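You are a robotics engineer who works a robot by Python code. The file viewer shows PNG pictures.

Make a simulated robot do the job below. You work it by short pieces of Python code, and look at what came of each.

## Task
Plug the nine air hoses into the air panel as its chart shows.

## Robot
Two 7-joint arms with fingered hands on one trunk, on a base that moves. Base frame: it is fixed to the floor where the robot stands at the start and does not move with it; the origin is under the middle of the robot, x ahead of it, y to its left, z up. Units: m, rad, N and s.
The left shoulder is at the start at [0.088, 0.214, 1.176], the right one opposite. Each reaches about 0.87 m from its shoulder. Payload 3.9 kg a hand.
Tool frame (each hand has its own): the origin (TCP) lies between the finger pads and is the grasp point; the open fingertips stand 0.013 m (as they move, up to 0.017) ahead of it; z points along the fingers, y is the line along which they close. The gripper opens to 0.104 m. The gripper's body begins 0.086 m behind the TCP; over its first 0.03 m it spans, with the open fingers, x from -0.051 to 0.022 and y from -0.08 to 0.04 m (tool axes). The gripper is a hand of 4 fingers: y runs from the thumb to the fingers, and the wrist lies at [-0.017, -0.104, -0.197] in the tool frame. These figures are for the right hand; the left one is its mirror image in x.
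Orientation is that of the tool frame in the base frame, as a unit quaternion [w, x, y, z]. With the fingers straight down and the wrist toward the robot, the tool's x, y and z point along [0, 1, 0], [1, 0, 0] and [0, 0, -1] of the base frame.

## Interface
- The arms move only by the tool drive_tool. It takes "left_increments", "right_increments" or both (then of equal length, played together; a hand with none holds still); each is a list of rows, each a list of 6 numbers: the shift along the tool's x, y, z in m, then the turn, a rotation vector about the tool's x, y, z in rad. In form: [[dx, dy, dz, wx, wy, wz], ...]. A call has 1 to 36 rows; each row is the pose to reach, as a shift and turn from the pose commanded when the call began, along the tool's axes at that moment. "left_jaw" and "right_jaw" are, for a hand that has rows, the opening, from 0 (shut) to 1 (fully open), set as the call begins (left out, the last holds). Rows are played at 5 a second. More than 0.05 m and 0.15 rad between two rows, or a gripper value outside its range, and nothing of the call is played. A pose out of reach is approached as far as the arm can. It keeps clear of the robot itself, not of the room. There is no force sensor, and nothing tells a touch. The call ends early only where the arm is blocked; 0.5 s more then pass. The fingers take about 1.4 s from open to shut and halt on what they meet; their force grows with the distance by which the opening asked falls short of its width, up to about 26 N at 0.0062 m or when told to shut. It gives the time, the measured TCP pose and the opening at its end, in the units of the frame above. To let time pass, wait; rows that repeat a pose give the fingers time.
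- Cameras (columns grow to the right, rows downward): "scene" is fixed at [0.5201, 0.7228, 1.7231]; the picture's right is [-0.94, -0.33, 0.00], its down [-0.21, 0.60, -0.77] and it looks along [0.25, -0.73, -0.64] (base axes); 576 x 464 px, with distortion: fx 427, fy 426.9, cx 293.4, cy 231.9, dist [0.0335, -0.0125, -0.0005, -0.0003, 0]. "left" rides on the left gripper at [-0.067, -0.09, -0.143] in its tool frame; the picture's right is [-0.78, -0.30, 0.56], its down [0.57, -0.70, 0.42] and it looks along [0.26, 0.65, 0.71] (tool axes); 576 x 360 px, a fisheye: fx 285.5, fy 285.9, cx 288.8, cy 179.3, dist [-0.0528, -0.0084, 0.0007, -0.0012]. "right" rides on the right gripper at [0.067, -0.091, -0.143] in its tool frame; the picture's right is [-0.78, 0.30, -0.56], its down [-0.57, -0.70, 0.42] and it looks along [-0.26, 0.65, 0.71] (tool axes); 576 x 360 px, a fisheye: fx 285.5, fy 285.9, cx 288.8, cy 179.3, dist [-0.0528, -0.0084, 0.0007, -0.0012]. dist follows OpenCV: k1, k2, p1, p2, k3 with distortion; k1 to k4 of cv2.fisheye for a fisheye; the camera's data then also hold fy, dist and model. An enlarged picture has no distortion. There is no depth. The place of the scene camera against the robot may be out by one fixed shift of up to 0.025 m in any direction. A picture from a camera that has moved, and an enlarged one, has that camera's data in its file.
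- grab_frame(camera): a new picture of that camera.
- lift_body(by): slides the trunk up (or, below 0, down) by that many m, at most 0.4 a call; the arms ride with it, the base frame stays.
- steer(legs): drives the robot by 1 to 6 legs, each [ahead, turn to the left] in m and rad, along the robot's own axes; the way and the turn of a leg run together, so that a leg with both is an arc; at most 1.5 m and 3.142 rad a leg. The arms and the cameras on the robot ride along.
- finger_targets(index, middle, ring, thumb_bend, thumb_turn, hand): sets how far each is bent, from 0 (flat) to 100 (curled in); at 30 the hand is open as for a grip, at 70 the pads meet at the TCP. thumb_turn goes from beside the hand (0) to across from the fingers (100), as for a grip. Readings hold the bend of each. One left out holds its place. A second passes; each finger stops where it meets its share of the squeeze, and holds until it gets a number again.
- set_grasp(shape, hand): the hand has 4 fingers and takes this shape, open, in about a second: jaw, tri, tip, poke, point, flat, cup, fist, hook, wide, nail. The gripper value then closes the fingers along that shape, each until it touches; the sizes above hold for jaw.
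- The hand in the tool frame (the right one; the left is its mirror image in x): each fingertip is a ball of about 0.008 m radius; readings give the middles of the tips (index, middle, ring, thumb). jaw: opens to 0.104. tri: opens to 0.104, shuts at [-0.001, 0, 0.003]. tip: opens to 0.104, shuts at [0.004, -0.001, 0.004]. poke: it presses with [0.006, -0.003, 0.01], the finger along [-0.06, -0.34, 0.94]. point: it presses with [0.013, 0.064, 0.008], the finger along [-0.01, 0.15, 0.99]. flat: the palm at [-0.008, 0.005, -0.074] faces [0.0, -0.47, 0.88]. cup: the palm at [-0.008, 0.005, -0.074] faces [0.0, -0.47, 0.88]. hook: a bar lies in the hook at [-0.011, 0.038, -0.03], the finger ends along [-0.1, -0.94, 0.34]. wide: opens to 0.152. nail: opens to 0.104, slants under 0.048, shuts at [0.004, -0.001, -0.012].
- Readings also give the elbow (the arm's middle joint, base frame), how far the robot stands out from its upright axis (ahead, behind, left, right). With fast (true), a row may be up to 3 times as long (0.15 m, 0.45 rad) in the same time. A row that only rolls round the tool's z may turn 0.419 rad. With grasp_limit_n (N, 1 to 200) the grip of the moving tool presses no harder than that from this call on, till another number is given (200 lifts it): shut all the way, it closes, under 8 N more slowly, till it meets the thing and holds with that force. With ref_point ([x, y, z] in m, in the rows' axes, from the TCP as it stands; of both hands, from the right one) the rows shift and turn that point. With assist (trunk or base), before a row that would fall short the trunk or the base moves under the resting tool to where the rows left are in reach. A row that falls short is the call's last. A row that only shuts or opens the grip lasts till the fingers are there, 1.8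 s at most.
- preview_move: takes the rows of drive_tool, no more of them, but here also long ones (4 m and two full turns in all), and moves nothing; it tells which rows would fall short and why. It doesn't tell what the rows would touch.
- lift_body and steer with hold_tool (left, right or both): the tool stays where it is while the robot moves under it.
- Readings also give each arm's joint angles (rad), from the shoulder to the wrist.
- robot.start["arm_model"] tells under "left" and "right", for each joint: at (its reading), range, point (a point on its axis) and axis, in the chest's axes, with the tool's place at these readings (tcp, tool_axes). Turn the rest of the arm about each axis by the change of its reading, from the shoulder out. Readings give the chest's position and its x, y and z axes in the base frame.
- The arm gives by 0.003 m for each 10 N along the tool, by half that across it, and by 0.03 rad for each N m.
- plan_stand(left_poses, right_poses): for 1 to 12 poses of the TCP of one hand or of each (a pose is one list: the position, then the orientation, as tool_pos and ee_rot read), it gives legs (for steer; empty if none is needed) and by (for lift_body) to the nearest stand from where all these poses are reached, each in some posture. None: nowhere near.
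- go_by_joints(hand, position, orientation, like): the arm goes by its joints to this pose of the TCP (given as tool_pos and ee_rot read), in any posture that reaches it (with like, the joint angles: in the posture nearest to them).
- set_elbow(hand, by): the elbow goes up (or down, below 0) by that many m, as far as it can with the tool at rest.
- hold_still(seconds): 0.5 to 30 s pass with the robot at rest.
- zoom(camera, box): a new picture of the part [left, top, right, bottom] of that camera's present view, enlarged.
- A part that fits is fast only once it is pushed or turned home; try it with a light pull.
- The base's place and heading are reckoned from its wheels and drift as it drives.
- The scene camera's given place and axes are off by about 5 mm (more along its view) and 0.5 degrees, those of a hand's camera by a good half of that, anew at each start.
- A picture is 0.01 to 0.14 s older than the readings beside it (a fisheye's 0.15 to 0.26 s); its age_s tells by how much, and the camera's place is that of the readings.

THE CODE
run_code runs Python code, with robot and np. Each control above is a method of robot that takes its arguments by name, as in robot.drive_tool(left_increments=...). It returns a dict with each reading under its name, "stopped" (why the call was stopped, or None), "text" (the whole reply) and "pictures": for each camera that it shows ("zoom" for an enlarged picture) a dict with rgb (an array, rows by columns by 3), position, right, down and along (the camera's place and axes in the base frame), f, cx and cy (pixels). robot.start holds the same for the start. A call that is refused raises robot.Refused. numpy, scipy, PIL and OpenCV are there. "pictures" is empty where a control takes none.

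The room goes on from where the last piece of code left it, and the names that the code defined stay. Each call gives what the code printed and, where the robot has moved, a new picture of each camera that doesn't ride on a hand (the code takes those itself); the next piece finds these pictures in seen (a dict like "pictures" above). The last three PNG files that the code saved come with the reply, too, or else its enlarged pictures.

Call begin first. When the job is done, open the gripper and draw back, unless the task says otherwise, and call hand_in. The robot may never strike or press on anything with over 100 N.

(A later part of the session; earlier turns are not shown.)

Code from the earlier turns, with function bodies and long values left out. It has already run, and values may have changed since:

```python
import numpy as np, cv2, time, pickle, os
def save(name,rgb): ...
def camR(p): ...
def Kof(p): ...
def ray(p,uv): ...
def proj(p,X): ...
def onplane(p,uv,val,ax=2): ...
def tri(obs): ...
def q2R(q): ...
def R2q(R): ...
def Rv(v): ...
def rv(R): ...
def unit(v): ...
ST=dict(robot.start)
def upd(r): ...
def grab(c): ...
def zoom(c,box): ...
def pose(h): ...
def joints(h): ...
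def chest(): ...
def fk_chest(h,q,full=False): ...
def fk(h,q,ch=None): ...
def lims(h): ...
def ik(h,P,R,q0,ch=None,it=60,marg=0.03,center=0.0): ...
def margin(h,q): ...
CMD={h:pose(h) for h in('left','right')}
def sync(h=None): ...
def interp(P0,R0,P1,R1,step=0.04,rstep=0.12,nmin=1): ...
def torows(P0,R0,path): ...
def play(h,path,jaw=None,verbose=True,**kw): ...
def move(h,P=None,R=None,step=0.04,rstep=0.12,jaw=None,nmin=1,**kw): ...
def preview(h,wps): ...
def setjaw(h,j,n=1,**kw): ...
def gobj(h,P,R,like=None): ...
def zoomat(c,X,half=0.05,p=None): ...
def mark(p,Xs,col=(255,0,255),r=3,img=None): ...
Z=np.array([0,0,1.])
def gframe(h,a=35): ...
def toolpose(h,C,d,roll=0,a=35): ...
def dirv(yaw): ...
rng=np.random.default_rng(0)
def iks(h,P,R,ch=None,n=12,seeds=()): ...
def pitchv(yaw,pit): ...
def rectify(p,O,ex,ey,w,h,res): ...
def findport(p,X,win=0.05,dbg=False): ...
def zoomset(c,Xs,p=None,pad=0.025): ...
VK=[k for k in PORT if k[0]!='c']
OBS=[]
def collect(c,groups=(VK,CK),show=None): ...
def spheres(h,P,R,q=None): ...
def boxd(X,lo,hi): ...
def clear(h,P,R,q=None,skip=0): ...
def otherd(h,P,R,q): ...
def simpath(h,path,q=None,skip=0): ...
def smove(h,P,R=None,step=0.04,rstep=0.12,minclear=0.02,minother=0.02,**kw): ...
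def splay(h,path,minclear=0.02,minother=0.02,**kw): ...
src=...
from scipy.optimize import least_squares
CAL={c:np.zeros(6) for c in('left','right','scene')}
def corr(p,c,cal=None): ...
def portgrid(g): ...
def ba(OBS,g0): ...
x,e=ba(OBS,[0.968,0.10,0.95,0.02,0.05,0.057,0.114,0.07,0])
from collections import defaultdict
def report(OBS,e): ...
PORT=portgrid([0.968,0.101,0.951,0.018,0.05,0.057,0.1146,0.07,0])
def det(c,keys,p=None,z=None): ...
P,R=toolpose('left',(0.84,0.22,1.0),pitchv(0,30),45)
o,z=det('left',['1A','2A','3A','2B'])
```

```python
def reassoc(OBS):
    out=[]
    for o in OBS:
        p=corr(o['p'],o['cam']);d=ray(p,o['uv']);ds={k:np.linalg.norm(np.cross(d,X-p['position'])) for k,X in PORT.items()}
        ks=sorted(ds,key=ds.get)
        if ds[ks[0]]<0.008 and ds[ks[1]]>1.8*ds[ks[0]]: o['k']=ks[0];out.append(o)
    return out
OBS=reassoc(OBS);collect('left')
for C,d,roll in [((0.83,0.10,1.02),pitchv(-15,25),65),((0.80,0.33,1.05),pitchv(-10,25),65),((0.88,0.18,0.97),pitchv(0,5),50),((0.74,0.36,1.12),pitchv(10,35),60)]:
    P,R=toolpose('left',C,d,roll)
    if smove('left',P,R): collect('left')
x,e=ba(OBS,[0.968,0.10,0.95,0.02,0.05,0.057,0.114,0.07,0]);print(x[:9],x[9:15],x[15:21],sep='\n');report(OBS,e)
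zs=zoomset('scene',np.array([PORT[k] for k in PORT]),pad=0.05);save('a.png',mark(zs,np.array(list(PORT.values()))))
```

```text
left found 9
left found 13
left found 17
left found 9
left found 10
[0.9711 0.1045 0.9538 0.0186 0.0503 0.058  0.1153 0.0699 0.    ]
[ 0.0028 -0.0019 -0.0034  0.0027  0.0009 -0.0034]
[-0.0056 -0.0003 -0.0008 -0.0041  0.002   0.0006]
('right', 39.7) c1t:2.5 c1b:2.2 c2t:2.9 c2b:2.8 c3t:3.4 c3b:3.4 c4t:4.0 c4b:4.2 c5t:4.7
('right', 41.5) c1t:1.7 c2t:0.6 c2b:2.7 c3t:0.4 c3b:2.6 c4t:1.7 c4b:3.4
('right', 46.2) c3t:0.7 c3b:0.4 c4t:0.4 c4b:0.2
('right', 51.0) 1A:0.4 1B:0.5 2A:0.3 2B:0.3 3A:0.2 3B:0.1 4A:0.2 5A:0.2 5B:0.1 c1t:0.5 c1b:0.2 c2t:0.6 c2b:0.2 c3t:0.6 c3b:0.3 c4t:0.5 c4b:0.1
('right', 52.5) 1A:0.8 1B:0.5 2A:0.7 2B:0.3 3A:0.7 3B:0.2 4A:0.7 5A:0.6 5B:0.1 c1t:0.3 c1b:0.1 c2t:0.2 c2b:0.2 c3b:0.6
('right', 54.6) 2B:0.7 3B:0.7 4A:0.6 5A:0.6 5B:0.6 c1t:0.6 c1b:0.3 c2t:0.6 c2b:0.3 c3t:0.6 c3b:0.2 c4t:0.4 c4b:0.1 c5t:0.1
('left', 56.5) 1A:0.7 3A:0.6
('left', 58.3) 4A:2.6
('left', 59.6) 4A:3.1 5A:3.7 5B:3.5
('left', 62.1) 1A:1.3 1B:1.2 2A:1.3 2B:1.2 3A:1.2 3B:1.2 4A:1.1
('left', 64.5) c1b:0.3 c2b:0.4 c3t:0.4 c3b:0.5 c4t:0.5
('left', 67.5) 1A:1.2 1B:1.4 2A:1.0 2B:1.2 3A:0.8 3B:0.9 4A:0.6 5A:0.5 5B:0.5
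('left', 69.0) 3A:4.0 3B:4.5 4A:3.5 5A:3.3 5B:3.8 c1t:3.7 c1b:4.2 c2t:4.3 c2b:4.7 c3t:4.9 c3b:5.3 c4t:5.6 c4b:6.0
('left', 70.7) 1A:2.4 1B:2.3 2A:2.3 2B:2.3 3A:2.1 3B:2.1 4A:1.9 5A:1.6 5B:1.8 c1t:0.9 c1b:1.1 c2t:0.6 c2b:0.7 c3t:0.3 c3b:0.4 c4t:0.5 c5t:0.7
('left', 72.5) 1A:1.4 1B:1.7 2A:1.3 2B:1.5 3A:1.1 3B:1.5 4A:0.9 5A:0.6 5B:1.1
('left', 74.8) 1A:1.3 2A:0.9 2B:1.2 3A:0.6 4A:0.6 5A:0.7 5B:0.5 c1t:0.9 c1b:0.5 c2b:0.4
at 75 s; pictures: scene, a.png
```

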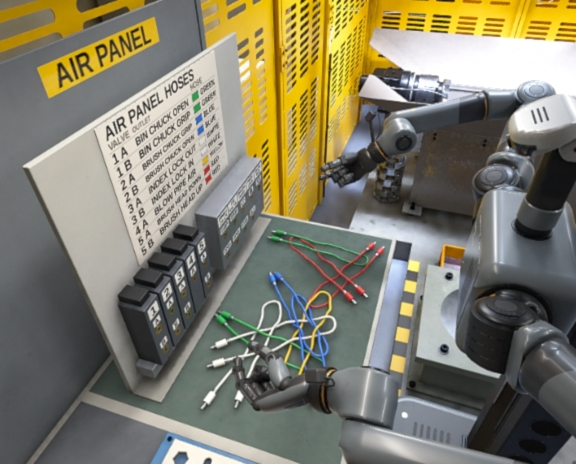

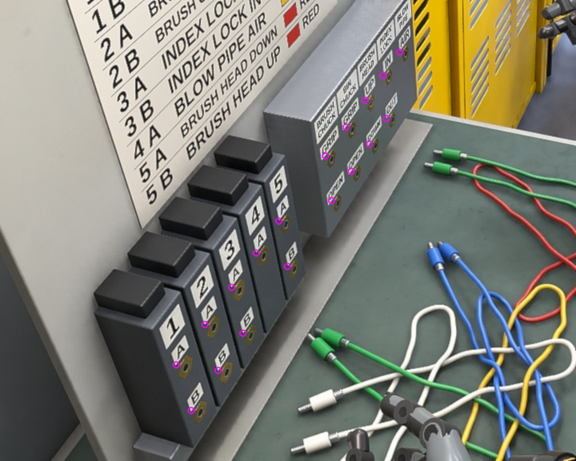

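```python
PORT=portgrid(x[:9])
for C,d,roll in [((0.83,0.10,1.02),pitchv(-15,25),65),((0.80,0.33,1.05),pitchv(-10,25),65)]:
    P,R=toolpose('left',C,d,roll);smove('left',P,R)
    for w in (0,0.5,1.0):
        if w: upd(robot.hold_still(seconds=w))
        o,z=det('left',['3A','3B','c2t','c2b']);print(ST['t'],z['position'],z['along'],joints('left'),{k:(v[1:]*1000).round(1) for k,v in o.items()})
save('a.png',z['rgb'][::4,::4])
```

```text
76.9 [0.7652 0.2197 1.1394] [ 0.4395 -0.5226 -0.7306] [ 0.829  1.508 -0.911  2.077 -1.775  0.454 -0.529] {'3A': array([-2.6, -3.4]), '3B': array([-2.6, -4.2]), 'c2t': array([-5. , -3.8]), 'c2b': array([-5.2, -4.8])}
77.4 [0.7655 0.2197 1.1392] [ 0.4394 -0.5223 -0.7309] [ 0.829  1.508 -0.911  2.077 -1.775  0.454 -0.527] {'3A': array([-3.8, -3.4]), '3B': array([-3.9, -3.8]), 'c2t': array([-5. , -3.9]), 'c2b': array([-5.4, -4.7])}
78.4 [0.7657 0.2197 1.1391] [ 0.4393 -0.5222 -0.731 ] [ 0.829  1.51  -0.911  2.077 -1.775  0.454 -0.527] {'3A': array([-4. , -3.5]), '3B': array([-4.1, -3.7]), 'c2t': array([-4.5, -4.2]), 'c2b': array([-5. , -4.8])}
80.5 [0.7239 0.4469 1.1713] [ 0.4773 -0.486  -0.7321] [ 0.693  2.178 -1.236  2.175  0.288  0.349 -2.601] {'3A': array([-2. , -5.8]), '3B': array([-2.3, -7. ]), 'c2t': array([-7.9, -6.7]), 'c2b': array([-8.6, -8.5])}
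81.0 [0.7238 0.4468 1.1709] [ 0.4773 -0.4857 -0.7324] [ 0.695  2.176 -1.237  2.175  0.29   0.349 -2.602] {'3A': array([-5. , -5.3]), '3B': array([-5.6, -6.4]), 'c2t': array([-9.1, -5.4]), 'c2b': array([-10.1,  -6.8])}
82.0 [0.7239 0.4465 1.1709] [ 0.4771 -0.4858 -0.7324] [ 0.695  2.176 -1.237  2.176  0.29   0.347 -2.602] {'3A': array([-5. , -5.4]), '3B': array([-5.6, -6.5]), 'c2t': array([-9.3, -5.4]), 'c2b': array([-10.2,  -6.9])}
at 82 s; pictures: scene, a.png
```

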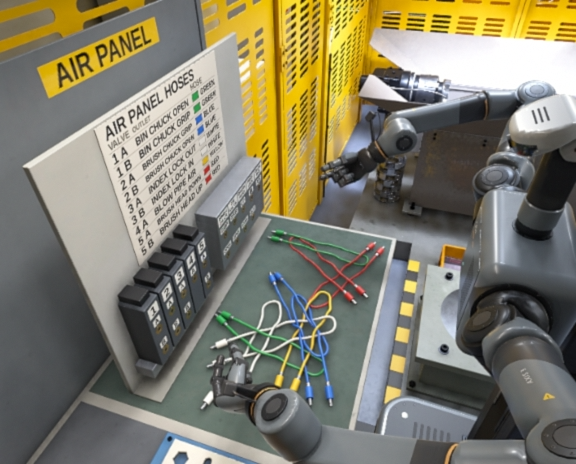

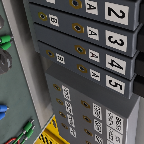

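```python
def hold(s=0.5): return upd(robot.hold_still(seconds=s))
PORT=portgrid([0.968,0.101,0.951,0.018,0.05,0.0575,0.1146,0.07,0])
OBS=[];collect('left')
for h,lst in (('left',[((0.84,0.22,1.0),pitchv(0,25),40),((0.86,0.22,1.02),pitchv(20,15),20),((0.88,0.18,0.97),pitchv(0,5),50),((0.83,0.10,1.02),pitchv(-15,25),60),((0.78,0.36,1.14),pitchv(0,15),40)]),
              ('right',[((0.84,-0.14,1.0),pitchv(0,30),45),((0.88,-0.16,1.02),pitchv(-20,15),20),((0.89,-0.10,0.97),pitchv(0,5),55),((0.80,0.02,1.0),pitchv(20,25),50),((0.80,-0.15,1.05),pitchv(15,20),65)])):
    for C,d,roll in lst:
        P,R=toolpose(h,C,d,roll)
        if smove(h,P,R): hold(0.6);collect(h);print(joints(h))
CAL['scene'][:3]=[-0.01,0,0]
_o=PORT;PORT={k:v+np.array([-0.01,0,0]) for k,v in _o.items()};collect('scene');PORT=_o
x,e=ba(OBS,[0.968,0.10,0.95,0.02,0.05,0.057,0.114,0.07,0]);print(x[:9],x[9:15],x[15:21],x[21:],sep='\n');report(OBS,e)
save('a.png',z['rgb'][::8,::8])
```

```text
left found 17
left found 9
[ 0.492  1.52  -0.803  2.431  0.37  -1.079 -2.915]
left found 7
[ 1.08   1.103 -1.114  2.21   0.688 -1.965 -2.845]
left found 9
[ 1.297  1.475 -1.449  2.232  1.03  -0.923 -3.007]
left found 15
[ 1.065  1.578 -1.368  2.395  0.469 -0.506 -2.806]
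NOT MOVED left hand would fall short: row 3, 4, 5, 6, 7, 8 (row 3: joint 3, 4, 7 at its end (1 is at the shoulder); short by 0.013 m and 0.017 rad; another posture of the arm reaches the last pose; with assist the robot looks for a place from which the rows are in reach)
left fingertips at the last pose, as now bent (base frame): [[0.784, 0.373, 1.13], [0.731, 0.377, 1.154], [0.712, 0.372, 1.147], [0.772, 0.344, 1.147]] {'err': np.float64(0.1064), 'marg': 0.03, 'clear': (0.136, (0, 6)), 'other': 0.356, 'jump': 0.85, 'q': array([ 2.18,  1.94, -2.17,  2.48,  0.92, -1.08, -2.97])}
right found 9
[ 1.098  1.414 -1.101  2.281 -2.55   1.087  0.25 ]
right found 7
[ 1.428  0.948 -1.211  1.789 -2.29   1.869  0.127]
right found 8
[ 1.08   1.164 -1.007  1.813 -1.953  1.066 -0.202]
right found 13
[ 1.073  1.089 -1.023  2.185 -2.398  1.016 -0.035]
right found 17
[ 0.866  1.791 -0.998  2.147 -1.234  0.421 -0.958]
scene found 8
[ 0.9686  0.1027  0.9489  0.0219  0.0504  0.0582  0.1153  0.0702 -0.0001]
[-0.0031  0.0019 -0.0014  0.0076  0.0029 -0.0035]
[ 0.001  -0.0019 -0.0005 -0.0017 -0.002  -0.004 ]
[-0.0003 -0.0013 -0.0151  0.0006 -0.0048  0.0014]
('left', 82.0) 1A:0.3 1B:0.4 2A:0.3 2B:0.4 3A:0.4 3B:0.4 4A:0.5 5A:0.5 5B:0.6 c1t:0.2 c1b:0.2 c2t:0.1 c2b:0.2 c3t:0.1 c3b:0.1 c4t:0.1 c5t:0.1
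('left', 84.0) 1A:0.5 1B:0.4 2A:0.5 2B:0.4 3A:0.4 3B:0.2 4A:0.3 5A:0.3 5B:0.2
('left', 86.0) 1A:0.6 1B:0.5 2A:0.6 2B:0.5 3A:0.5 3B:0.4 4A:0.5
('left', 88.2) 1A:1.2 1B:1.5 2A:0.9 2B:1.4 3A:0.7 3B:1.3 4A:0.5 5A:0.7 5B:1.2
('left', 90.2) 2B:0.8 3A:0.7 3B:0.5 4A:0.5 5A:0.3 5B:0.2 c1t:0.2 c1b:0.2 c2t:0.2 c2b:0.2 c3t:0.2 c3b:0.2 c4t:0.2 c4b:0.3 c5t:0.2
('right', 92.3) c1t:0.4 c1b:0.6 c2t:0.7 c2b:0.8 c3t:0.9 c3b:1.1 c4t:1.1 c4b:1.2 c5t:1.1
('right', 94.6) c2t:0.8 c2b:0.9 c3t:0.6 c3b:0.8 c4t:0.6 c4b:0.8 c5t:0.7
('right', 97.1) c1t:0.5 c1b:0.5 c2t:0.3 c2b:0.4 c3t:0.4 c3b:0.5 c4t:0.8 c4b:0.7
('right', 99.1) 1A:0.0 1B:0.1 2A:0.0 2B:0.1 3A:0.1 3B:0.1 4A:0.0 5A:0.1 5B:0.2 c1t:0.1 c1b:0.1 c2t:0.1 c2b:0.2
('right', 101.2) 1B:0.2 2A:0.3 2B:0.1 3A:0.3 3B:0.1 4A:0.3 5A:0.3 5B:0.1 c1t:0.4 c1b:0.1 c2t:0.3 c2b:0.2 c3t:0.4 c3b:0.3 c4t:0.6 c4b:0.6 c5t:1.0
('scene', 101.2) 1A:0.0 1B:0.1 2A:0.1 2B:0.0 3A:0.0 3B:0.0 4A:0.1 5B:0.0
at 101 s; pictures: scene, a.png
```

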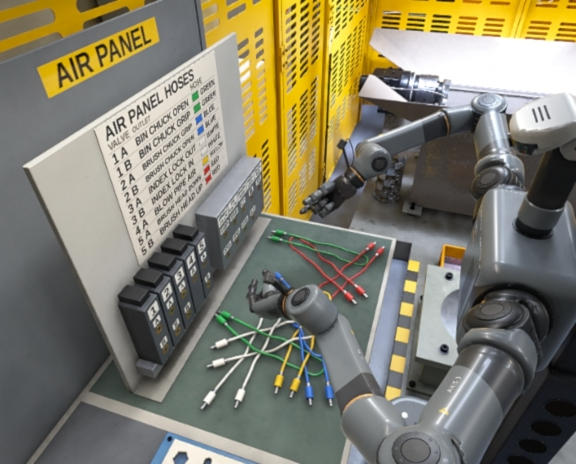

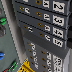

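```python
G0=x[:9].copy();PORT=portgrid(G0);CAL['left'],CAL['right'],CAL['scene']=x[9:15],x[15:21],x[21:27]
NRM=np.array([np.cos(G0[3]),np.sin(G0[3]),0]);FACE=(G0[0]+G0[1]*np.tan(G0[3]),-np.tan(G0[3]));ZT=0.85
pickle.dump(dict(G0=G0,CAL=CAL),open('/workdir/cal.pkl','wb'))
src=r'''
def grab(c): return corr(robot.grab_frame(camera=c)['pictures'][c],c)
def zoom(c,box): return corr(robot.zoom(camera=c,box=[int(round(b)) for b in box])['pictures']['zoom'],c)
def hold(s=0.5): return upd(robot.hold_still(seconds=s))
def topview(p,cx,cy,w,h,res,z=None):
    # picture up = +x, picture right = -y
    return rectify(p,[cx,cy,ZT+0.009 if z is None else z],[0,-1,0],[-1,0,0],w,h,res)
'''
open('/workdir/lib7.py','w').write(src);exec(src)
P,R=toolpose('left',(0.74,0.33,1.12),pitchv(0,0),35)
q,e=ik('left',P,R,[0.94,1.66,-0.61,1.93,-1.53,1.36,-0.57],center=0.3);print(q,e)
smove('left',CMD['left'][0]+[-0.04,0.06,0.08])
gobj('left',P,R,q);print(joints('left'))
P,R=toolpose('right',(0.72,-0.12,1.05),pitchv(-10,0),35);smove('right',P,R);hold()
pl=grab('left');pr=grab('right');save('a.png',np.vstack([pl['rgb'],pr['rgb']]))
za=zoomat('right',(0.91,-0.225,0.86),0.05,pr);save('b.png',za['rgb'])
zb=zoomat('scene',(0.91,-0.225,0.86),0.06);save('c.png',zb['rgb'])
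```

```text
[ 1.0886  2.2053 -0.8572  2.1358 -1.2997  1.1979 -0.8271] 5.3756909755504144e-05
NOT MOVED left hand would fall short: row 2, 3 (row 2: joint 4 at its end (1 is at the shoulder); short by 0.009 m and 0.0 rad; another posture of the arm reaches the last pose; with assist the robot looks for a place from which the rows are in reach)
left fingertips at the last pose, as now bent (base frame): [[0.799, 0.166, 1.088], [0.751, 0.196, 1.098], [0.732, 0.195, 1.09], [0.776, 0.151, 1.11]] {'err': np.float64(0.0264), 'marg': 0.03, 'clear': (0.132, (0, 6)), 'other': 0.239, 'jump': 1.03, 'q': array([ 2.29,  1.87, -2.54,  2.48,  0.7 , -0.32, -2.97])}
[ 1.031  2.225 -0.824  2.143 -1.285  1.166 -0.831]
at 107 s; pictures: scene, a.png, b.png, c.png
```

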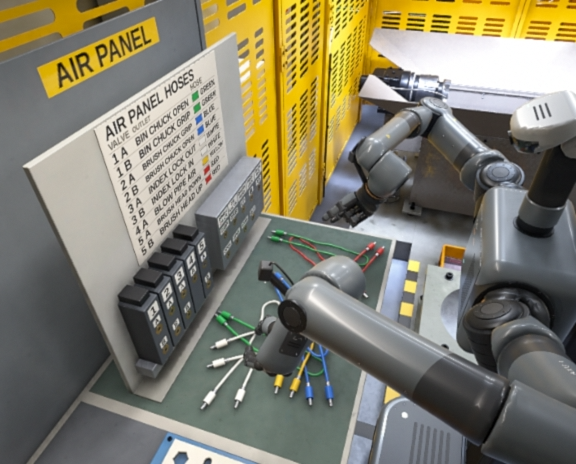

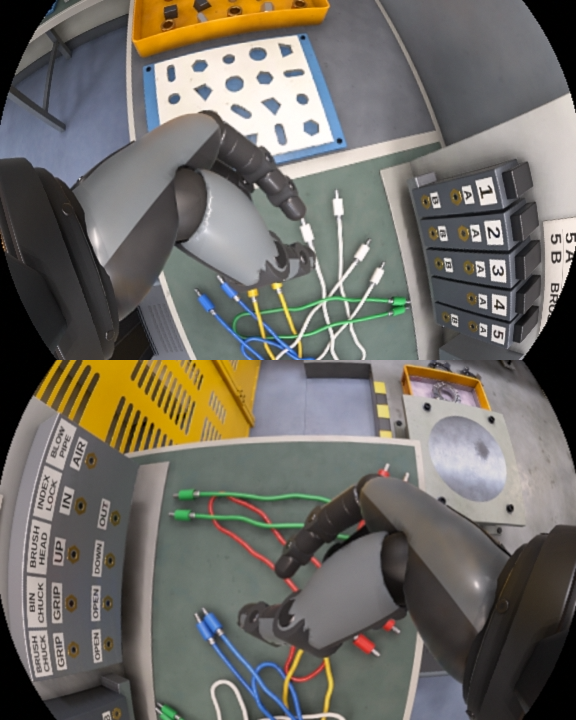

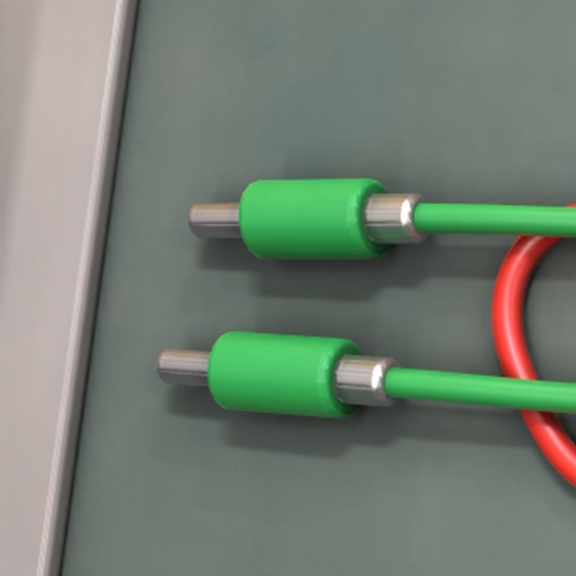

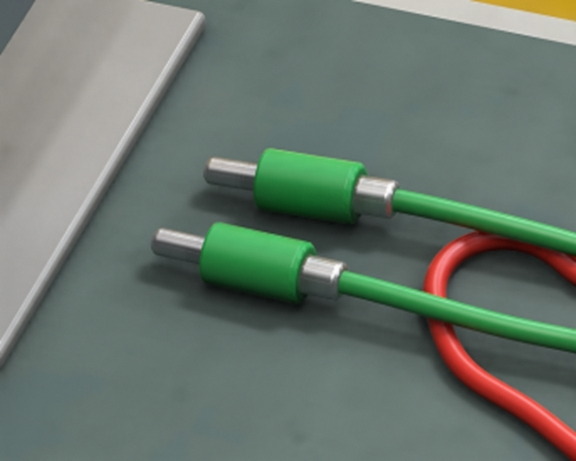

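```python
src=r'''
DIM=dict(rs=0.0085,L=0.028,rp=0.00375,lp=0.015,rf=0.005,lf=0.01,b=0.0012)
def colscore(rgb,col):
    f=rgb.astype(np.float32)+4;R_,G_,B_=f[...,0],f[...,1],f[...,2];s=f.sum(2)
    sg=lambda x,a,b:np.clip((x-a)/(b-a),0,1)
    if col=='g': return sg((G_-np.maximum(R_,B_))/s,0.045,0.15)
    if col=='b': return sg((B_-np.maximum(R_,G_))/s,0.05,0.16)
    if col=='r': return sg((R_-np.maximum(G_,B_))/s,0.08,0.28)*sg((R_-G_)/s,0.16,0.26)
    if col=='y': return sg((np.minimum(R_,G_)-B_)/s,0.06,0.2)*sg(G_,70,110)
    if col=='w': return sg(f.min(2),115,160)
def silh(C,d,O,s0,s1,r,b,ns,na,ends=(1,1)):
    # C,d: (N,3) -> points, normals (N,M,3)
    v=C+d*(s0+s1)/2-O;v/=np.linalg.norm(v,axis=1)[:,None]
    w=np.cross(d,v);w/=np.linalg.norm(w,axis=1)[:,None];m=np.cross(w,d)
    dp=d-v*(d*v).sum(1)[:,None];m=m*np.where((m*dp).sum(1)>=0,1,-1)[:,None]
    X=[];N=[]
    for s in np.linspace(s0+b,s1-b,ns):
        for sg in (1,-1): X.append(C+d*s+sg*r*w);N.append(sg*w)
    for e,s,on in ((1,s1-b,ends[1]),(-1,s0+b,ends[0])):
        if not on: continue
        for ph in np.arccos(np.linspace(-0.92,0.92,na)):
            t=-np.sin(ph)*w+np.cos(ph)*m*e;n=np.cross(t,v);n/=np.linalg.norm(n,axis=1)[:,None]+1e-12
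            n*=np.where((n*dp).sum(1)*e>=0,1,-1)[:,None]
            X.append(C+d*s+(r-b)*(np.cos(ph)*w+np.sin(ph)*m*e)+b*n);N.append(n)
    return np.stack(X,1),np.stack(N,1)
def pproj(z,X):
    c=(X-z['position'])@camR(z);return np.stack([z['f']*c[...,0]/c[...,2]+z['cx'],z['f']*c[...,1]/c[...,2]+z['cy']],-1).astype(np.float32)
def samp(img,uv): return cv2.remap(img,uv[...,0],uv[...,1],cv2.INTER_LINEAR,borderMode=cv2.BORDER_REPLICATE)
def plugscore(views,C,d,delta,D,wp=1.0,pin=True):
    tot=np.zeros(len(C))
    for z,S,Lb in views:
        O=z['position'];X,N=silh(C,d,O,-D['L']/2,D['L']/2,D['rs'],D['b'],16,12)
        tot+=np.clip(samp(S,pproj(z,X-delta*N))-samp(S,pproj(z,X+delta*N)),-0.3,1).sum(1)
        parts=[(-D['L']/2-D['lf'],-D['L']/2-0.002,D['rf'],0.0008,5,0,(0,0),0.5)]
        if pin: parts.append((D['L']/2+0.002,D['L']/2+D['lp'],D['rp'],0.001,9,6,(0,1),1.0))
        for s0,s1,r,b,ns,na,en,w in parts:
            X,N=silh(C,d,O,s0,s1,r,b,ns,na,en);dl=min(delta,0.001)
            g=np.linalg.norm(samp(Lb,pproj(z,X-dl*N))-samp(Lb,pproj(z,X+dl*N)),axis=-1)
            tot+=wp*w*(1-np.exp(-g/14)).sum(1)
    return tot
def prepviews(zs,col,C,delta):
    out=[]
    for z in zs:
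        sc=z['f']/((C-z['position'])@z['along']);sg=max(0.7,delta*sc*0.7)
        if '_lab' not in z: z['_lab']=cv2.cvtColor(z['rgb'].astype(np.float32)/255,cv2.COLOR_RGB2Lab)
        out.append((z,cv2.GaussianBlur(colscore(z['rgb'],col),(0,0),sg),cv2.GaussianBlur(z['_lab'],(0,0),max(0.7,min(delta,0.001)*sc*0.7))))
    return out
def fitplug(zs,col,C0,d0,sp=0.004,sa=0.15,flat=None,D=None,pin=True,prior=0.5):
    D=D or DIM;C0=np.array(C0,float);d0=unit(d0);e1=unit(np.cross(Z,d0));e2=np.cross(d0,e1)
    sp=np.ones(3)*sp;sa=np.ones(2)*sa;s0=np.r_[sp,sa]
    if flat is not None: C0=C0.copy();C0[2]=flat;s0[2]=1e-5;s0[4]=min(s0[4],0.02)
    mu=np.zeros(5);Cv=np.diag(s0**2);rg=np.random.default_rng(1)
    def dec(x):
        d=d0+x[:,3:4]*e1+x[:,4:5]*e2;return C0+x[:,:3],d/np.linalg.norm(d,axis=1)[:,None]
    for delta,its,n,wp in ((0.002,5,700,0.3),(0.001,5,400,0.8),(0.0005,6,300,1.0),(0.0003,6,300,1.0)):
        views=prepviews(zs,col,C0+mu[:3],delta)
        Cv=Cv+np.diag(np.minimum(s0,np.r_[[delta*0.6]*3,[delta*25]*2])**2)
        for i in range(its):
            x=rg.multivariate_normal(mu,Cv,n);C,d=dec(x)
            sc=plugscore(views,C,d,delta,D,wp,pin)-prior*((x/s0)**2).sum(1)
            el=x[np.argsort(-sc)[:n//10]];m2=el.mean(0);Cv=0.75*np.cov(el.T)+0.25*Cv+0.3*np.outer(m2-mu,m2-mu);mu=m2
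    C,d=dec(mu[None]);return C[0],d[0],float(plugscore(views,C,d,0.0003,D,1.0,pin)[0]/len(zs))
def drawplug(z,C,d,img=None,col=(255,0,255),D=None):
    D=D or DIM;im=np.ascontiguousarray(z['rgb']).copy() if img is None else img
    for s0,s1,r,b,ns,na,en in ((-D['L']/2,D['L']/2,D['rs'],D['b'],10,8,(1,1)),(D['L']/2+0.001,D['L']/2+D['lp'],D['rp'],0.001,6,5,(0,1)),(-D['L']/2-D['lf'],-D['L']/2-0.001,D['rf'],0.0008,4,4,(1,0))):
        X,N=silh(C[None],d[None],z['position'],s0,s1,r,b,ns,na,en)
        for uv in proj(z,X[0]): cv2.circle(im,(int(uv[0]*16),int(uv[1]*16)),22,col,-1,cv2.LINE_AA,4)
    return im
def side(*ims,h=None):
    h=h or min(i.shape[0] for i in ims);return np.hstack([cv2.resize(i,(int(i.shape[1]*h/i.shape[0]),h),interpolation=cv2.INTER_AREA) for i in ims])
def ang(d): return (round(float(np.degrees(np.arctan2(d[1],d[0]))),1),round(float(np.degrees(np.arcsin(d[2]))),1))
'''
open('/workdir/lib8.py','w').write(src);exec(src)
F=[]
for a,b in ((((191,220),(207,171)),((416,218),(393,197))),(((160,367),(155,242)),((387,382),(340,277)))):
    T,e=tri([(za,a[0]),(zb,a[1])]);Rr_,e2=tri([(za,b[0]),(zb,b[1])]);print(T,e,Rr_,e2,np.linalg.norm(T-Rr_))
    d=unit(T-Rr_);t0=time.time();C,d,s=fitplug([za,zb],'g',T-d*0.029,d);print(C,ang(d),s,time.time()-t0);F.append((C,d))
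# refine the sizes
from scipy.optimize import minimize
keys=['rs','L','rp','lp','rf']
for it in range(2):
    views=prepviews([za,zb],'g',F[0][0],0.0003)
    def f(x):
        D=dict(DIM);D.update(zip(keys,x/1000));return -plugscore(views,np.array([a for a,b in F]),np.array([b for a,b in F]),0.0003,D).sum()
    s=minimize(f,[DIM[k]*1000 for k in keys],method='Powell');DIM.update(zip(keys,s.x/1000));print(s.x,s.fun)
    F=[fitplug([za,zb],'g',C,d,0.001,0.04)[:2] for C,d in F]
print(F)
ia,ib=None,None
for C,d in F: ia=drawplug(za,C,d,ia);ib=drawplug(zb,C,d,ib)
save('a.png',side(ia,ib))
```

```text
[ 0.9392 -0.2414  0.8595] [0.00036404887836454593, 0.0003640488783643777] [ 0.8881 -0.2423  0.8637] [7.96517171476443e-06, 7.965171714612563e-06] 0.05134135831840898
[ 0.9093 -0.2416  0.8615] (-0.1, -4.4) 30.4520446062088 1.4326000213623047
[ 0.9411 -0.2105  0.8596] [0.0003047222096273472, 0.0003047222096272639] [ 0.89   -0.209   0.8631] [0.00013725155596295999, 0.0001372515559629856] 0.051279042260492166
[ 0.9114 -0.2096  0.8609] (-2.7, -3.6) 30.160656988620758 1.0934760570526123
[ 8.3723 28.0973  3.4371 15.2932  4.0132] -133.60109388828278
[ 8.0708 28.4548  3.4312 15.2409  4.3163] -156.24120581150055
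[(array([ 0.9095, -0.2421,  0.8614]), array([ 0.9968,  0.0138, -0.0784])), (array([ 0.9115, -0.21  ,  0.861 ]), array([ 0.9973, -0.0358, -0.0642]))]
at 107 s; pictures: a.png
```

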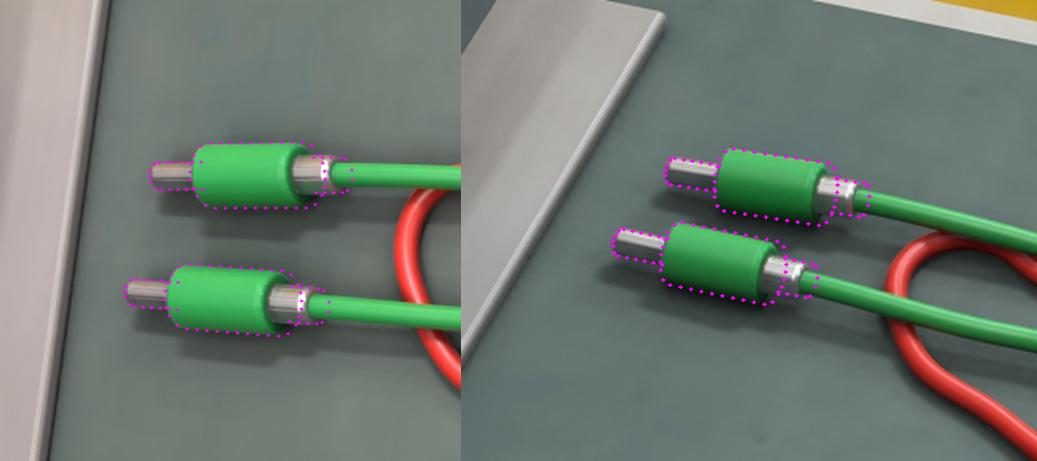

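```python
DIM.update(rs=0.008,L=0.025,rp=0.0035,lp=0.015,rf=0.005,lf=0.01)
F=[fitplug([za,zb],'g',C+d*0.001,d,0.002,0.05)[:2] for C,d in F]
for it in range(2):
    s=minimize(f,[DIM[k]*1000 for k in keys],method='Nelder-Mead',options=dict(initial_simplex=np.array([DIM[k]*1000 for k in keys])+np.vstack([np.zeros(5),0.3*np.eye(5)])));DIM.update(zip(keys,s.x/1000));print(s.x,s.fun)
    F=[fitplug([za,zb],'g',C,d,0.001,0.04)[:2] for C,d in F]
print(F)
ia,ib=None,None
for C,d in F: ia=drawplug(za,C,d,ia);ib=drawplug(zb,C,d,ib)
save('a.png',side(ia[130:460,130:460],ib[110:340,130:420],h=460))
# whole mat from the scene camera, seen from above
zs=zoom('scene',[190,215,400,425]);im,G=topview(zs,0.76,0.03,0.78,0.46,0.0008,z=0.86);save('b.png',im)
```

```text
[ 8.0415 25.0699  3.4246 14.9265  4.7068] -182.42737007141113
[ 8.0408 25.2156  3.427  14.8756  4.7231] -183.2933784723282
[(array([ 0.9111, -0.2421,  0.8612]), array([ 0.9975,  0.0237, -0.0663])), (array([ 0.9131, -0.2101,  0.8608]), array([ 0.9981, -0.0307, -0.054 ]))]
at 107 s; pictures: a.png, b.png
```

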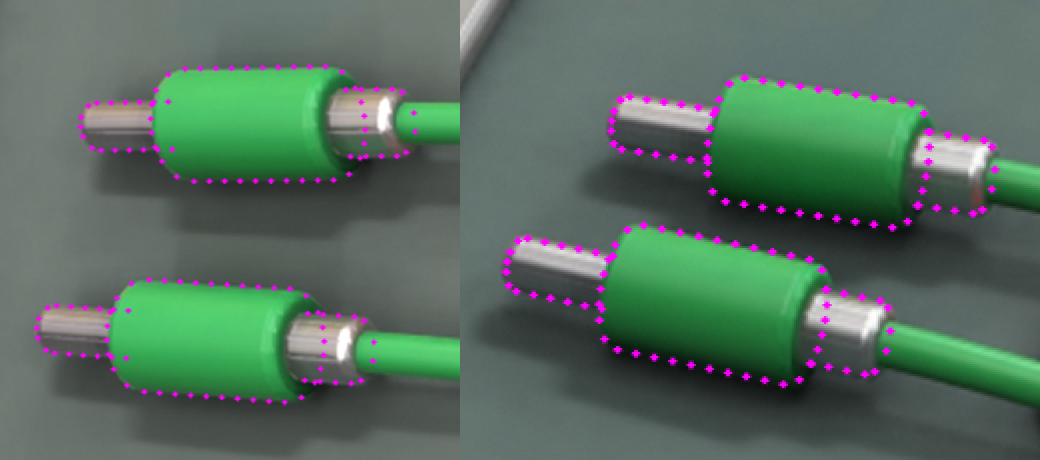

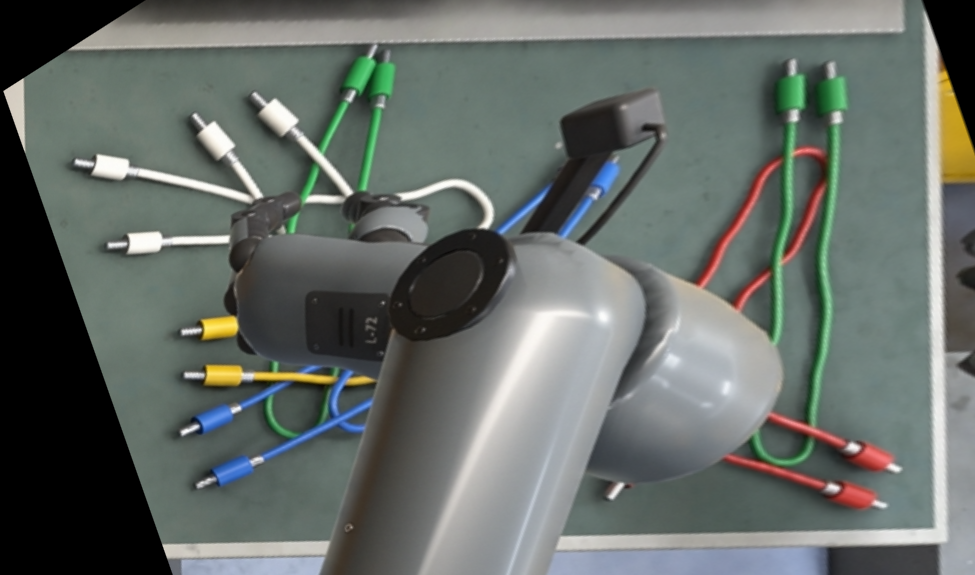

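```python
DIM.update(rs=0.008,L=0.025,rp=0.00345,lp=0.015,rf=0.00475,lf=0.01);ZT=0.852;ZP=ZT+0.008;TIP=0.0275
src=r'''
def tips(h,world=False):
    T=np.array(ST[h+'_fingertips'])[[0,3]]
    if world: P,R=pose(h);return P+T@R.T
    return T
def fing(h,**k): return upd(robot.finger_targets(hand=h,**k))
def openf(h,ix=59,tb=59,tt=93):
    fing(h,index=ix,middle=100,ring=100,thumb_bend=tb,thumb_turn=100)
    fing(h,thumb_turn=tt);return tips(h)
def flatd(d): return unit([d[0],d[1],0])
def look(cams,col,C,d,half=0.04,sp=0.004,sa=0.15,flat=None,name='a.png',marks=None,pin=True,H=400):
    zs=[zoomat(c,C,half if c!='scene' else max(half,0.045)) for c in cams]
    C,d,s=fitplug(zs,col,C,d,sp,sa,flat,pin=pin)
    ims=[drawplug(z,C,d) for z in zs]
    if marks is not None: ims=[mark(z,marks,(0,255,255),4,im) for z,im in zip(zs,ims)]
    if name: save(name,side(*ims,h=H))
    print('plug',C,ang(d),'score',round(s,1));return C,d,zs
'''
open('/workdir/lib9.py','w').write(src);exec(src)
print(openf('right',61,58),ST['right_bend'])
C,d=F[1]
P,R=toolpose('right',C+Z*0.04,flatd(d),0)
print(simpath('right',interp(*CMD['right'],P,R)))
print(smove('right',P,R,minclear=0.008));hold()
print(tips('right',True))
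C,d,zs=look(['right','scene'],'g',C,d,half=0.06,sp=0.002,sa=0.05,marks=tips('right',True))
```

```text
[[ 0.0073  0.0194  0.0044]
 [ 0.0093 -0.0268  0.003 ]] [61.0, 100.0, 100.0, 57.0, 94.0]
{'err': np.float64(0.0), 'marg': 0.3, 'clear': (0.04, (0, 0)), 'other': 0.329, 'jump': 0.22, 'q': array([ 1.69,  0.87, -1.87,  1.55, -2.09,  1.45, -0.19])}
True
[[ 0.913  -0.2285  0.898 ]
 [ 0.9149 -0.1823  0.9003]]
plug [ 0.9144 -0.2145  0.857 ] (-1.9, -3.2) score 27.4
at 111 s; pictures: scene, a.png
```

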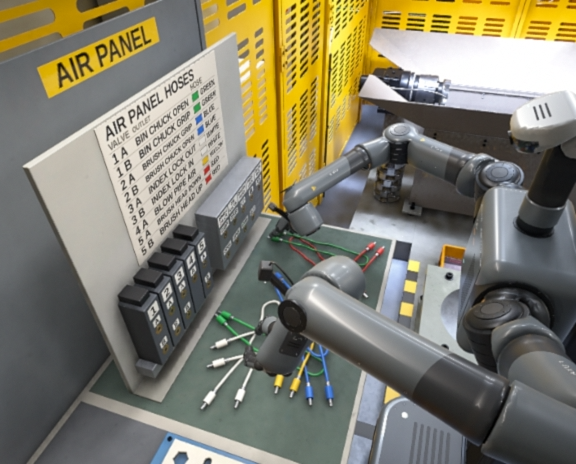

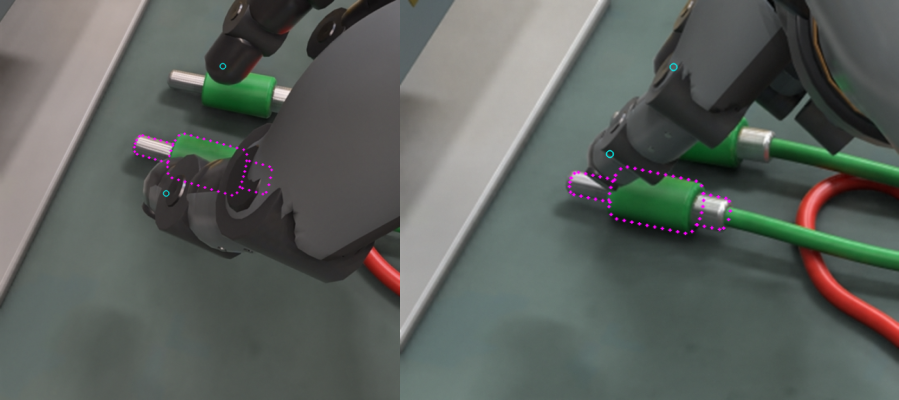

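```python
C,d,_=fitplug(zs[:1],'g',F[1][0],F[1][1],0.002,0.04,flat=0.8608);print(C,ang(d))
fing('right',thumb_bend=52);T=tips('right');print(T)
d0=flatd(d);rt=np.cross(d0,Z)
P,R=toolpose('right',C,d0,0)
P1=C+rt*0.0165-R@T[0]-d0*0.001
move('right',P1+Z*0.03,R);move('right',P1+Z*0.004,R,step=0.007);print(tips('right',True))
move('right',P1+Z*0.003+rt*0.014,R,step=0.005)
move('right',P1+Z*0.0+rt*0.005,R,step=0.005);fing('right',thumb_bend=58);print(tips('right',True),pose('right')[0]-CMD['right'][0])
C,d,zs=look(['right','scene'],'g',C,d,half=0.05,sp=0.002,sa=0.05,flat=0.8608,marks=tips('right',True))
```

```text
[ 0.9134 -0.2125  0.8608] (-2.2, -3.1)
[[ 0.0073  0.0194  0.0044]
 [ 0.0102 -0.0345  0.0029]]
[[ 0.913  -0.227   0.8645]
 [ 0.9162 -0.1732  0.8676]]
[[ 0.9132 -0.2326  0.8611]
 [ 0.9156 -0.1866  0.8642]] [0.0015 0.0013 0.0005]
plug [ 0.9143 -0.2129  0.8608] (-1.6, -2.0) score 26.3
at 117 s; pictures: scene, a.png
```

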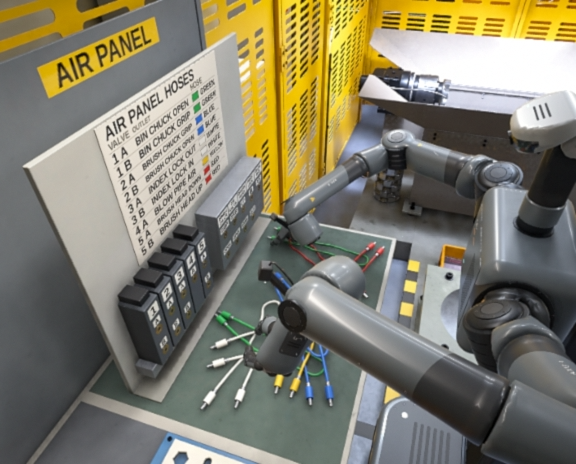

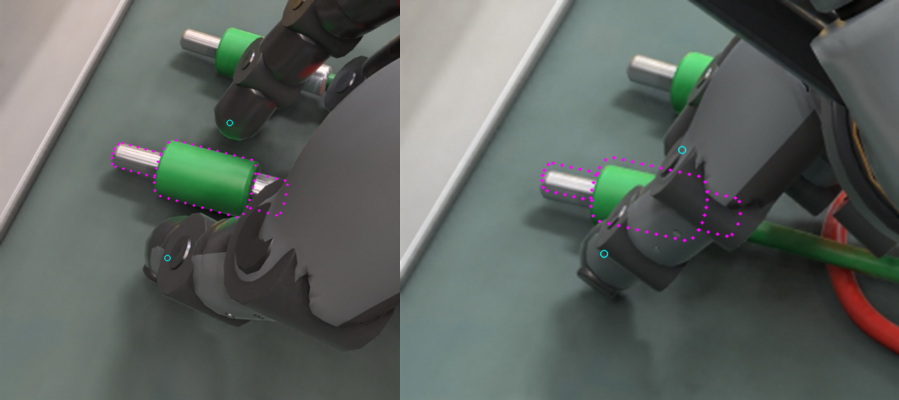

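```python
C,d,_=fitplug(zs[:1],'g',C,d,0.002,0.04,flat=0.8605);print(C,ang(d))
P,R=toolpose('right',C,flatd(d),-3);T=tips('right')
P1=C-R@T.mean(0)-flatd(d)*0.001;P1[2]=ZP-(R@T.mean(0))[2]
move('right',P1,R,step=0.005);print(tips('right',True))
r=fing('right',index=73,thumb_bend=73);print(r['right_bend'],tips('right'),r['right_gripper_width'])
move('right',P1+Z*0.04,R,step=0.008);hold();print(ST['right_bend'],tips('right'))
C,d,zs=look(['right','scene'],'g',C+Z*0.04,d,half=0.05,sp=0.003,sa=0.1,marks=tips('right',True))
P,R=pose('right');print('in hand',R.T@(C-P),R.T@d)
```

```text
[ 0.9144 -0.2131  0.8605] (-1.1, -1.1)
[[ 0.9124 -0.2356  0.8611]
 [ 0.9142 -0.1895  0.8616]]
[73.0, 100.0, 100.0, 69.0, 96.0] [[ 0.0068  0.0014 -0.0001]
 [ 0.0071 -0.0234  0.0046]] 0.0101
[74.0, 100.0, 100.0, 70.0, 98.0] [[ 0.0065 -0.0007 -0.0008]
 [ 0.0037 -0.0252  0.0048]]
plug [ 0.9127 -0.2101  0.8913] (-6.1, -0.9) score 28.8
in hand [ 0.0025 -0.0067  0.0114] [0.8036 0.0889 0.5885]
at 121 s; pictures: scene, a.png
```

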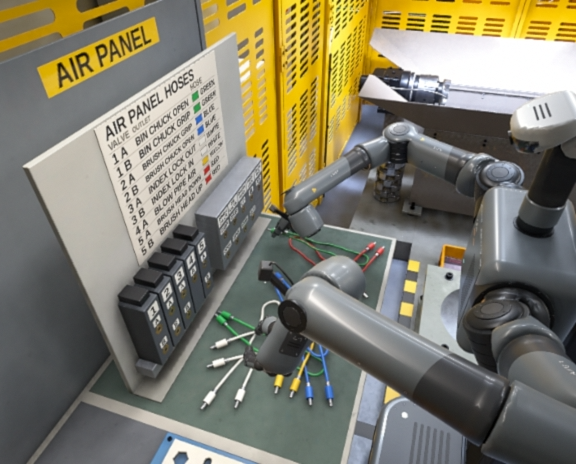

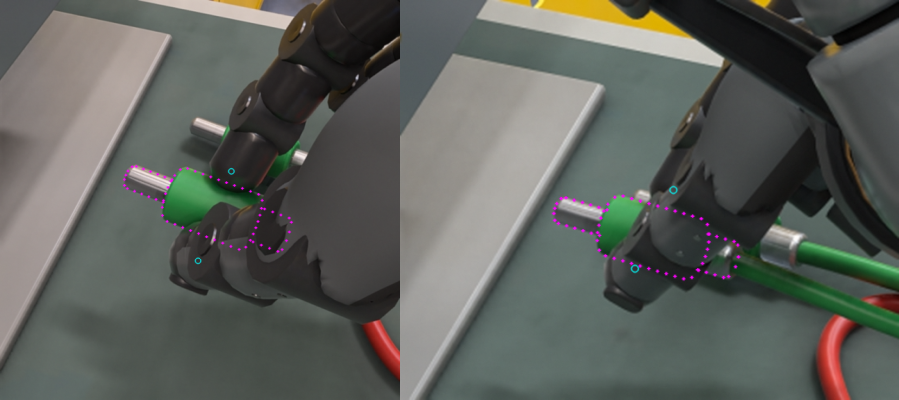

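```python
src=r'''
CAMT={'right':(np.array([0.067,-0.091,-0.143]),np.array([[-0.78,0.30,-0.56],[-0.57,-0.70,0.42],[-0.26,0.65,0.71]]).T),'left':(np.array([-0.067,-0.09,-0.143]),np.array([[-0.78,-0.30,0.56],[0.57,-0.70,0.42],[0.26,0.65,0.71]]).T)}
def viewpose(h,X,vdir,dist=0.3,others=None,n=3,wq=0.02,mincl=0.04):
    from scipy.optimize import least_squares
    vdir=unit(vdir);lo,hi=lims(h);lo=lo+0.2;hi=hi-0.2;lo[5]=0.45;q0=joints(h);s=1 if h=='left' else -1
    o='left' if h=='right' else 'right';B_=spheres(o,*pose(o),joints(o)) if others is None else others
    def res(q):
        P,R,pts,axs=fk(h,q);c=P+R@CAMT[h][0];v=(R@CAMT[h][1]).T@(X-c);D=np.linalg.norm(v)
        th=np.arctan2(np.hypot(v[0],v[1]),v[2]);a=th*v[:2]/np.hypot(v[0],v[1]);a[0]*=s
        W=spheres(h,P,R);od=(np.linalg.norm(W[:,None,:3]-B_[None,:,:3],axis=2)-W[:,None,3]-B_[None,:,3]).min()
        return np.r_[(c-X)/D-vdir,(D-dist)*2,5*max(0,0.24-a[0]),5*max(0,a[0]-0.72),5*max(0,abs(a[1])-0.42),20*max(0,mincl-clear(h,P,R,q)[0]),20*max(0,0.05-od),20*max(0,ZT+0.07-W[:,2].min()),wq*(q-q0)]
    best=None
    for i in range(n):
        st=np.clip(q0 if i==0 else np.array([1,1.4,-1,1.8,-1.5,1.0,-0.6])+rng.normal(0,0.4,7),lo+0.01,hi-0.01)
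        r=least_squares(res,st,bounds=(lo,hi),max_nfev=40)
        if best is None or r.cost<best.cost: best=r
    q=best.x;P,R=fk(h,q)[:2];c=P+R@CAMT[h][0]
    print('view',h,'cost %.3f'%best.cost,'dir',unit(c-X).round(2),'dist %.2f'%np.linalg.norm(c-X),'q',q.round(2),'P',P.round(3));return P,R,q
def jpath(h,q1,q0=None,step=0.04,rstep=0.12):
    q0=joints(h) if q0 is None else q0;n=4
    while True:
        path=[fk(h,q0+(q1-q0)*k/n)[:2] for k in range(n+1)]
        if all(np.linalg.norm(a[0]-b[0])<step and np.linalg.norm(rv(a[1].T@b[1]))<rstep for a,b in zip(path,path[1:])): return path[1:]
        n=int(n*1.3)+1
'''
open('/workdir/lib10.py','w').write(src);exec(src)
C1,d1,s=fitplug(zs[:1],'g',C,d,0.005,0.1);print('own only',R.T@(C1-P),R.T@d1,s)
move('right',CMD['right'][0]+[-0.03,0.03,0.03],step=0.015)
P,R=pose('right');X=P+R@np.array([0.005,-0.008,0.005])
Pv,Rv_,qv=viewpose('left',X,[-0.1,0.9,0.25],0.3)
print(simpath('left',jpath('left',qv)))
```

```text
own only [ 0.0026 -0.0069  0.0109] [0.8145 0.0852 0.5739] 31.514869034290314
view left cost 0.000 dir [-0.11  0.96  0.27] dist 0.30 q [ 0.99  0.97 -1.15  1.61 -0.86  1.14 -0.71] P [ 0.748 -0.03   0.954]
{'err': np.float64(0.0), 'marg': 0.41, 'clear': (0.057, (0, 3)), 'other': 0.05, 'jump': 0.09, 'q': array([ 0.99,  0.97, -1.15,  1.61, -0.86,  1.14, -0.71])}
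at 123 s; pictures: scene
```

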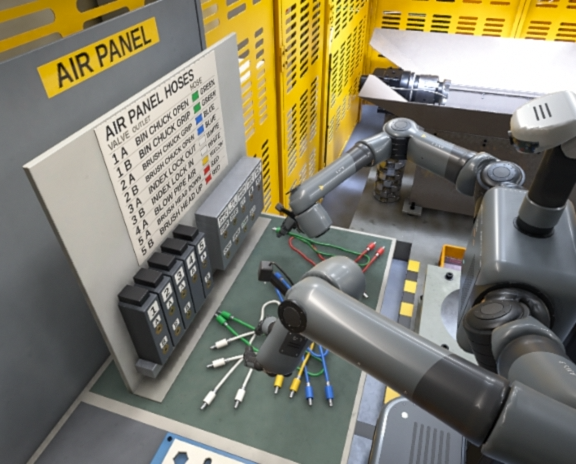

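```python
print(splay('left',jpath('left',qv)));hold();print(ST['right_bend'],tips('right'))
P,R=pose('right')
C,d,zs=look(['right','left'],'g',P+R@np.array([0.0026,-0.0069,0.0109]),R@np.array([0.8145,0.0852,0.5739]),half=0.05,sp=0.004,sa=0.1,marks=tips('right',True),H=500)
print('in hand',R.T@(C-P),R.T@d)
save('b.png',grab('left')['rgb'])
```

```text
True
[74.0, 100.0, 100.0, 70.0, 98.0] [[ 0.0065 -0.0007 -0.0008]
 [ 0.0037 -0.0252  0.0048]]
plug [ 0.8826 -0.1789  0.9246] (-4.9, 0.7) score 27.7
in hand [ 0.0034 -0.0094  0.0062] [0.8225 0.0652 0.565 ]
at 126 s; pictures: scene, a.png, b.png
```

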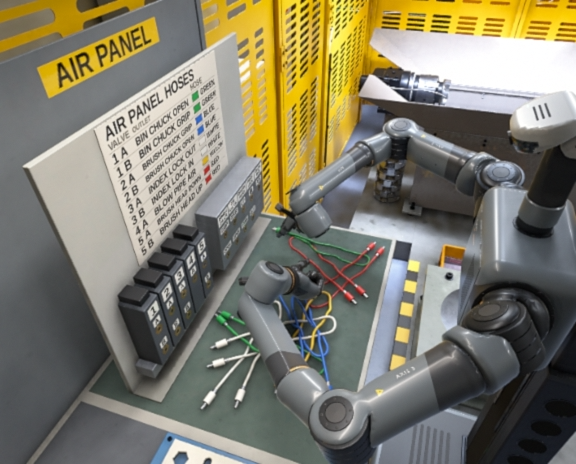

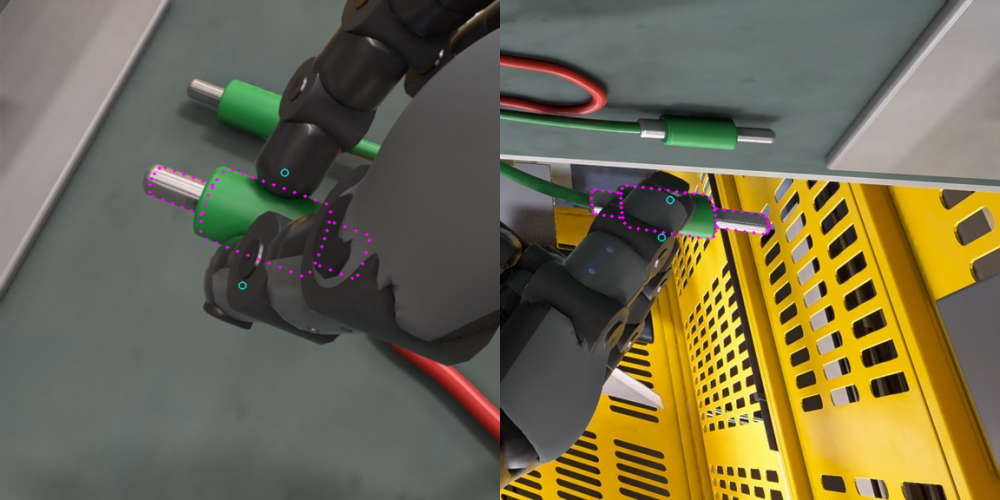

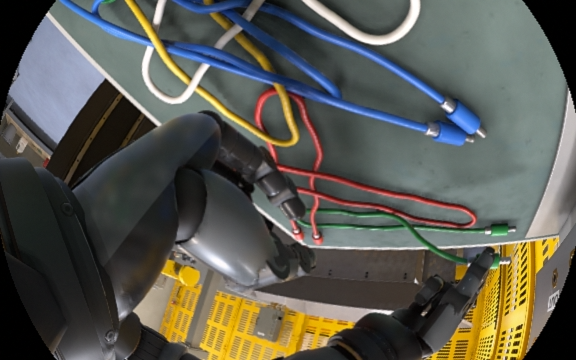

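```python
src=r'''
INH={}
def plugpose(h,C,d,roll):
    c,u=INH[h];up=gframe(h)[2];up=unit(up-u*(up@u));d=unit(d);U=unit(Z-d*(d@Z));s=1 if h=='right' else -1
    U=Rv(d*np.radians(roll)*s)@U
    R=np.array([d,U,np.cross(d,U)]).T@np.array([u,up,np.cross(u,up)])
    return np.array(C)-R@c,R
def heldplug(h): P,R=pose(h);return P+R@INH[h][0],R@INH[h][1]
def portpose(h,k,gap,roll): return plugpose(h,PORT[k]-NRM*(gap+TIP),NRM,roll)
'''
open('/workdir/lib11.py','w').write(src);exec(src)
INH['right']=(R.T@(C-P),R.T@d)
Pi,Ri=portpose('right','c2b',0.02,60);qi,_=ik('right',Pi,Ri,joints('right'),center=0.2);print(qi,clear('right',*portpose('right','c2b',-0.015,60),qi))
Pv,Rv_,qv=viewpose('left',PORT['c2b'],[-0.45,0.82,0.35],0.32,others=spheres('right',Pi,Ri,qi))
print(splay('left',jpath('left',qv)))
print(smove('right',Pi-NRM*0.03,Ri,step=0.015,rstep=0.08),smove('right',Pi,Ri,step=0.015));hold()
print(ST['right_bend'],tips('right'))
C,d=heldplug('right')
zs=[zoomat(c,PORT['c2b']-NRM*0.025,0.05) for c in('right','left')]
save('a.png',side(*[mark(z,list(PORT.values()),(0,255,255),4,drawplug(z,C,d)) for z in zs],h=500))
```

```text
[ 1.1726  1.0785 -1.18    1.5898 -1.7699  0.8823 -0.3714] (-9.562565802711219e-05, (2, 0))
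view left cost 0.000 dir [-0.45  0.82  0.35] dist 0.32 q [ 0.88  1.23 -1.    1.83 -0.95  0.87 -0.57] P [0.785 0.029 0.994]
True
True True
[73.0, 100.0, 100.0, 68.0, 96.0] [[ 0.0068  0.0022  0.0006]
 [ 0.0074 -0.0144  0.0037]]
at 132 s; pictures: scene, a.png
```

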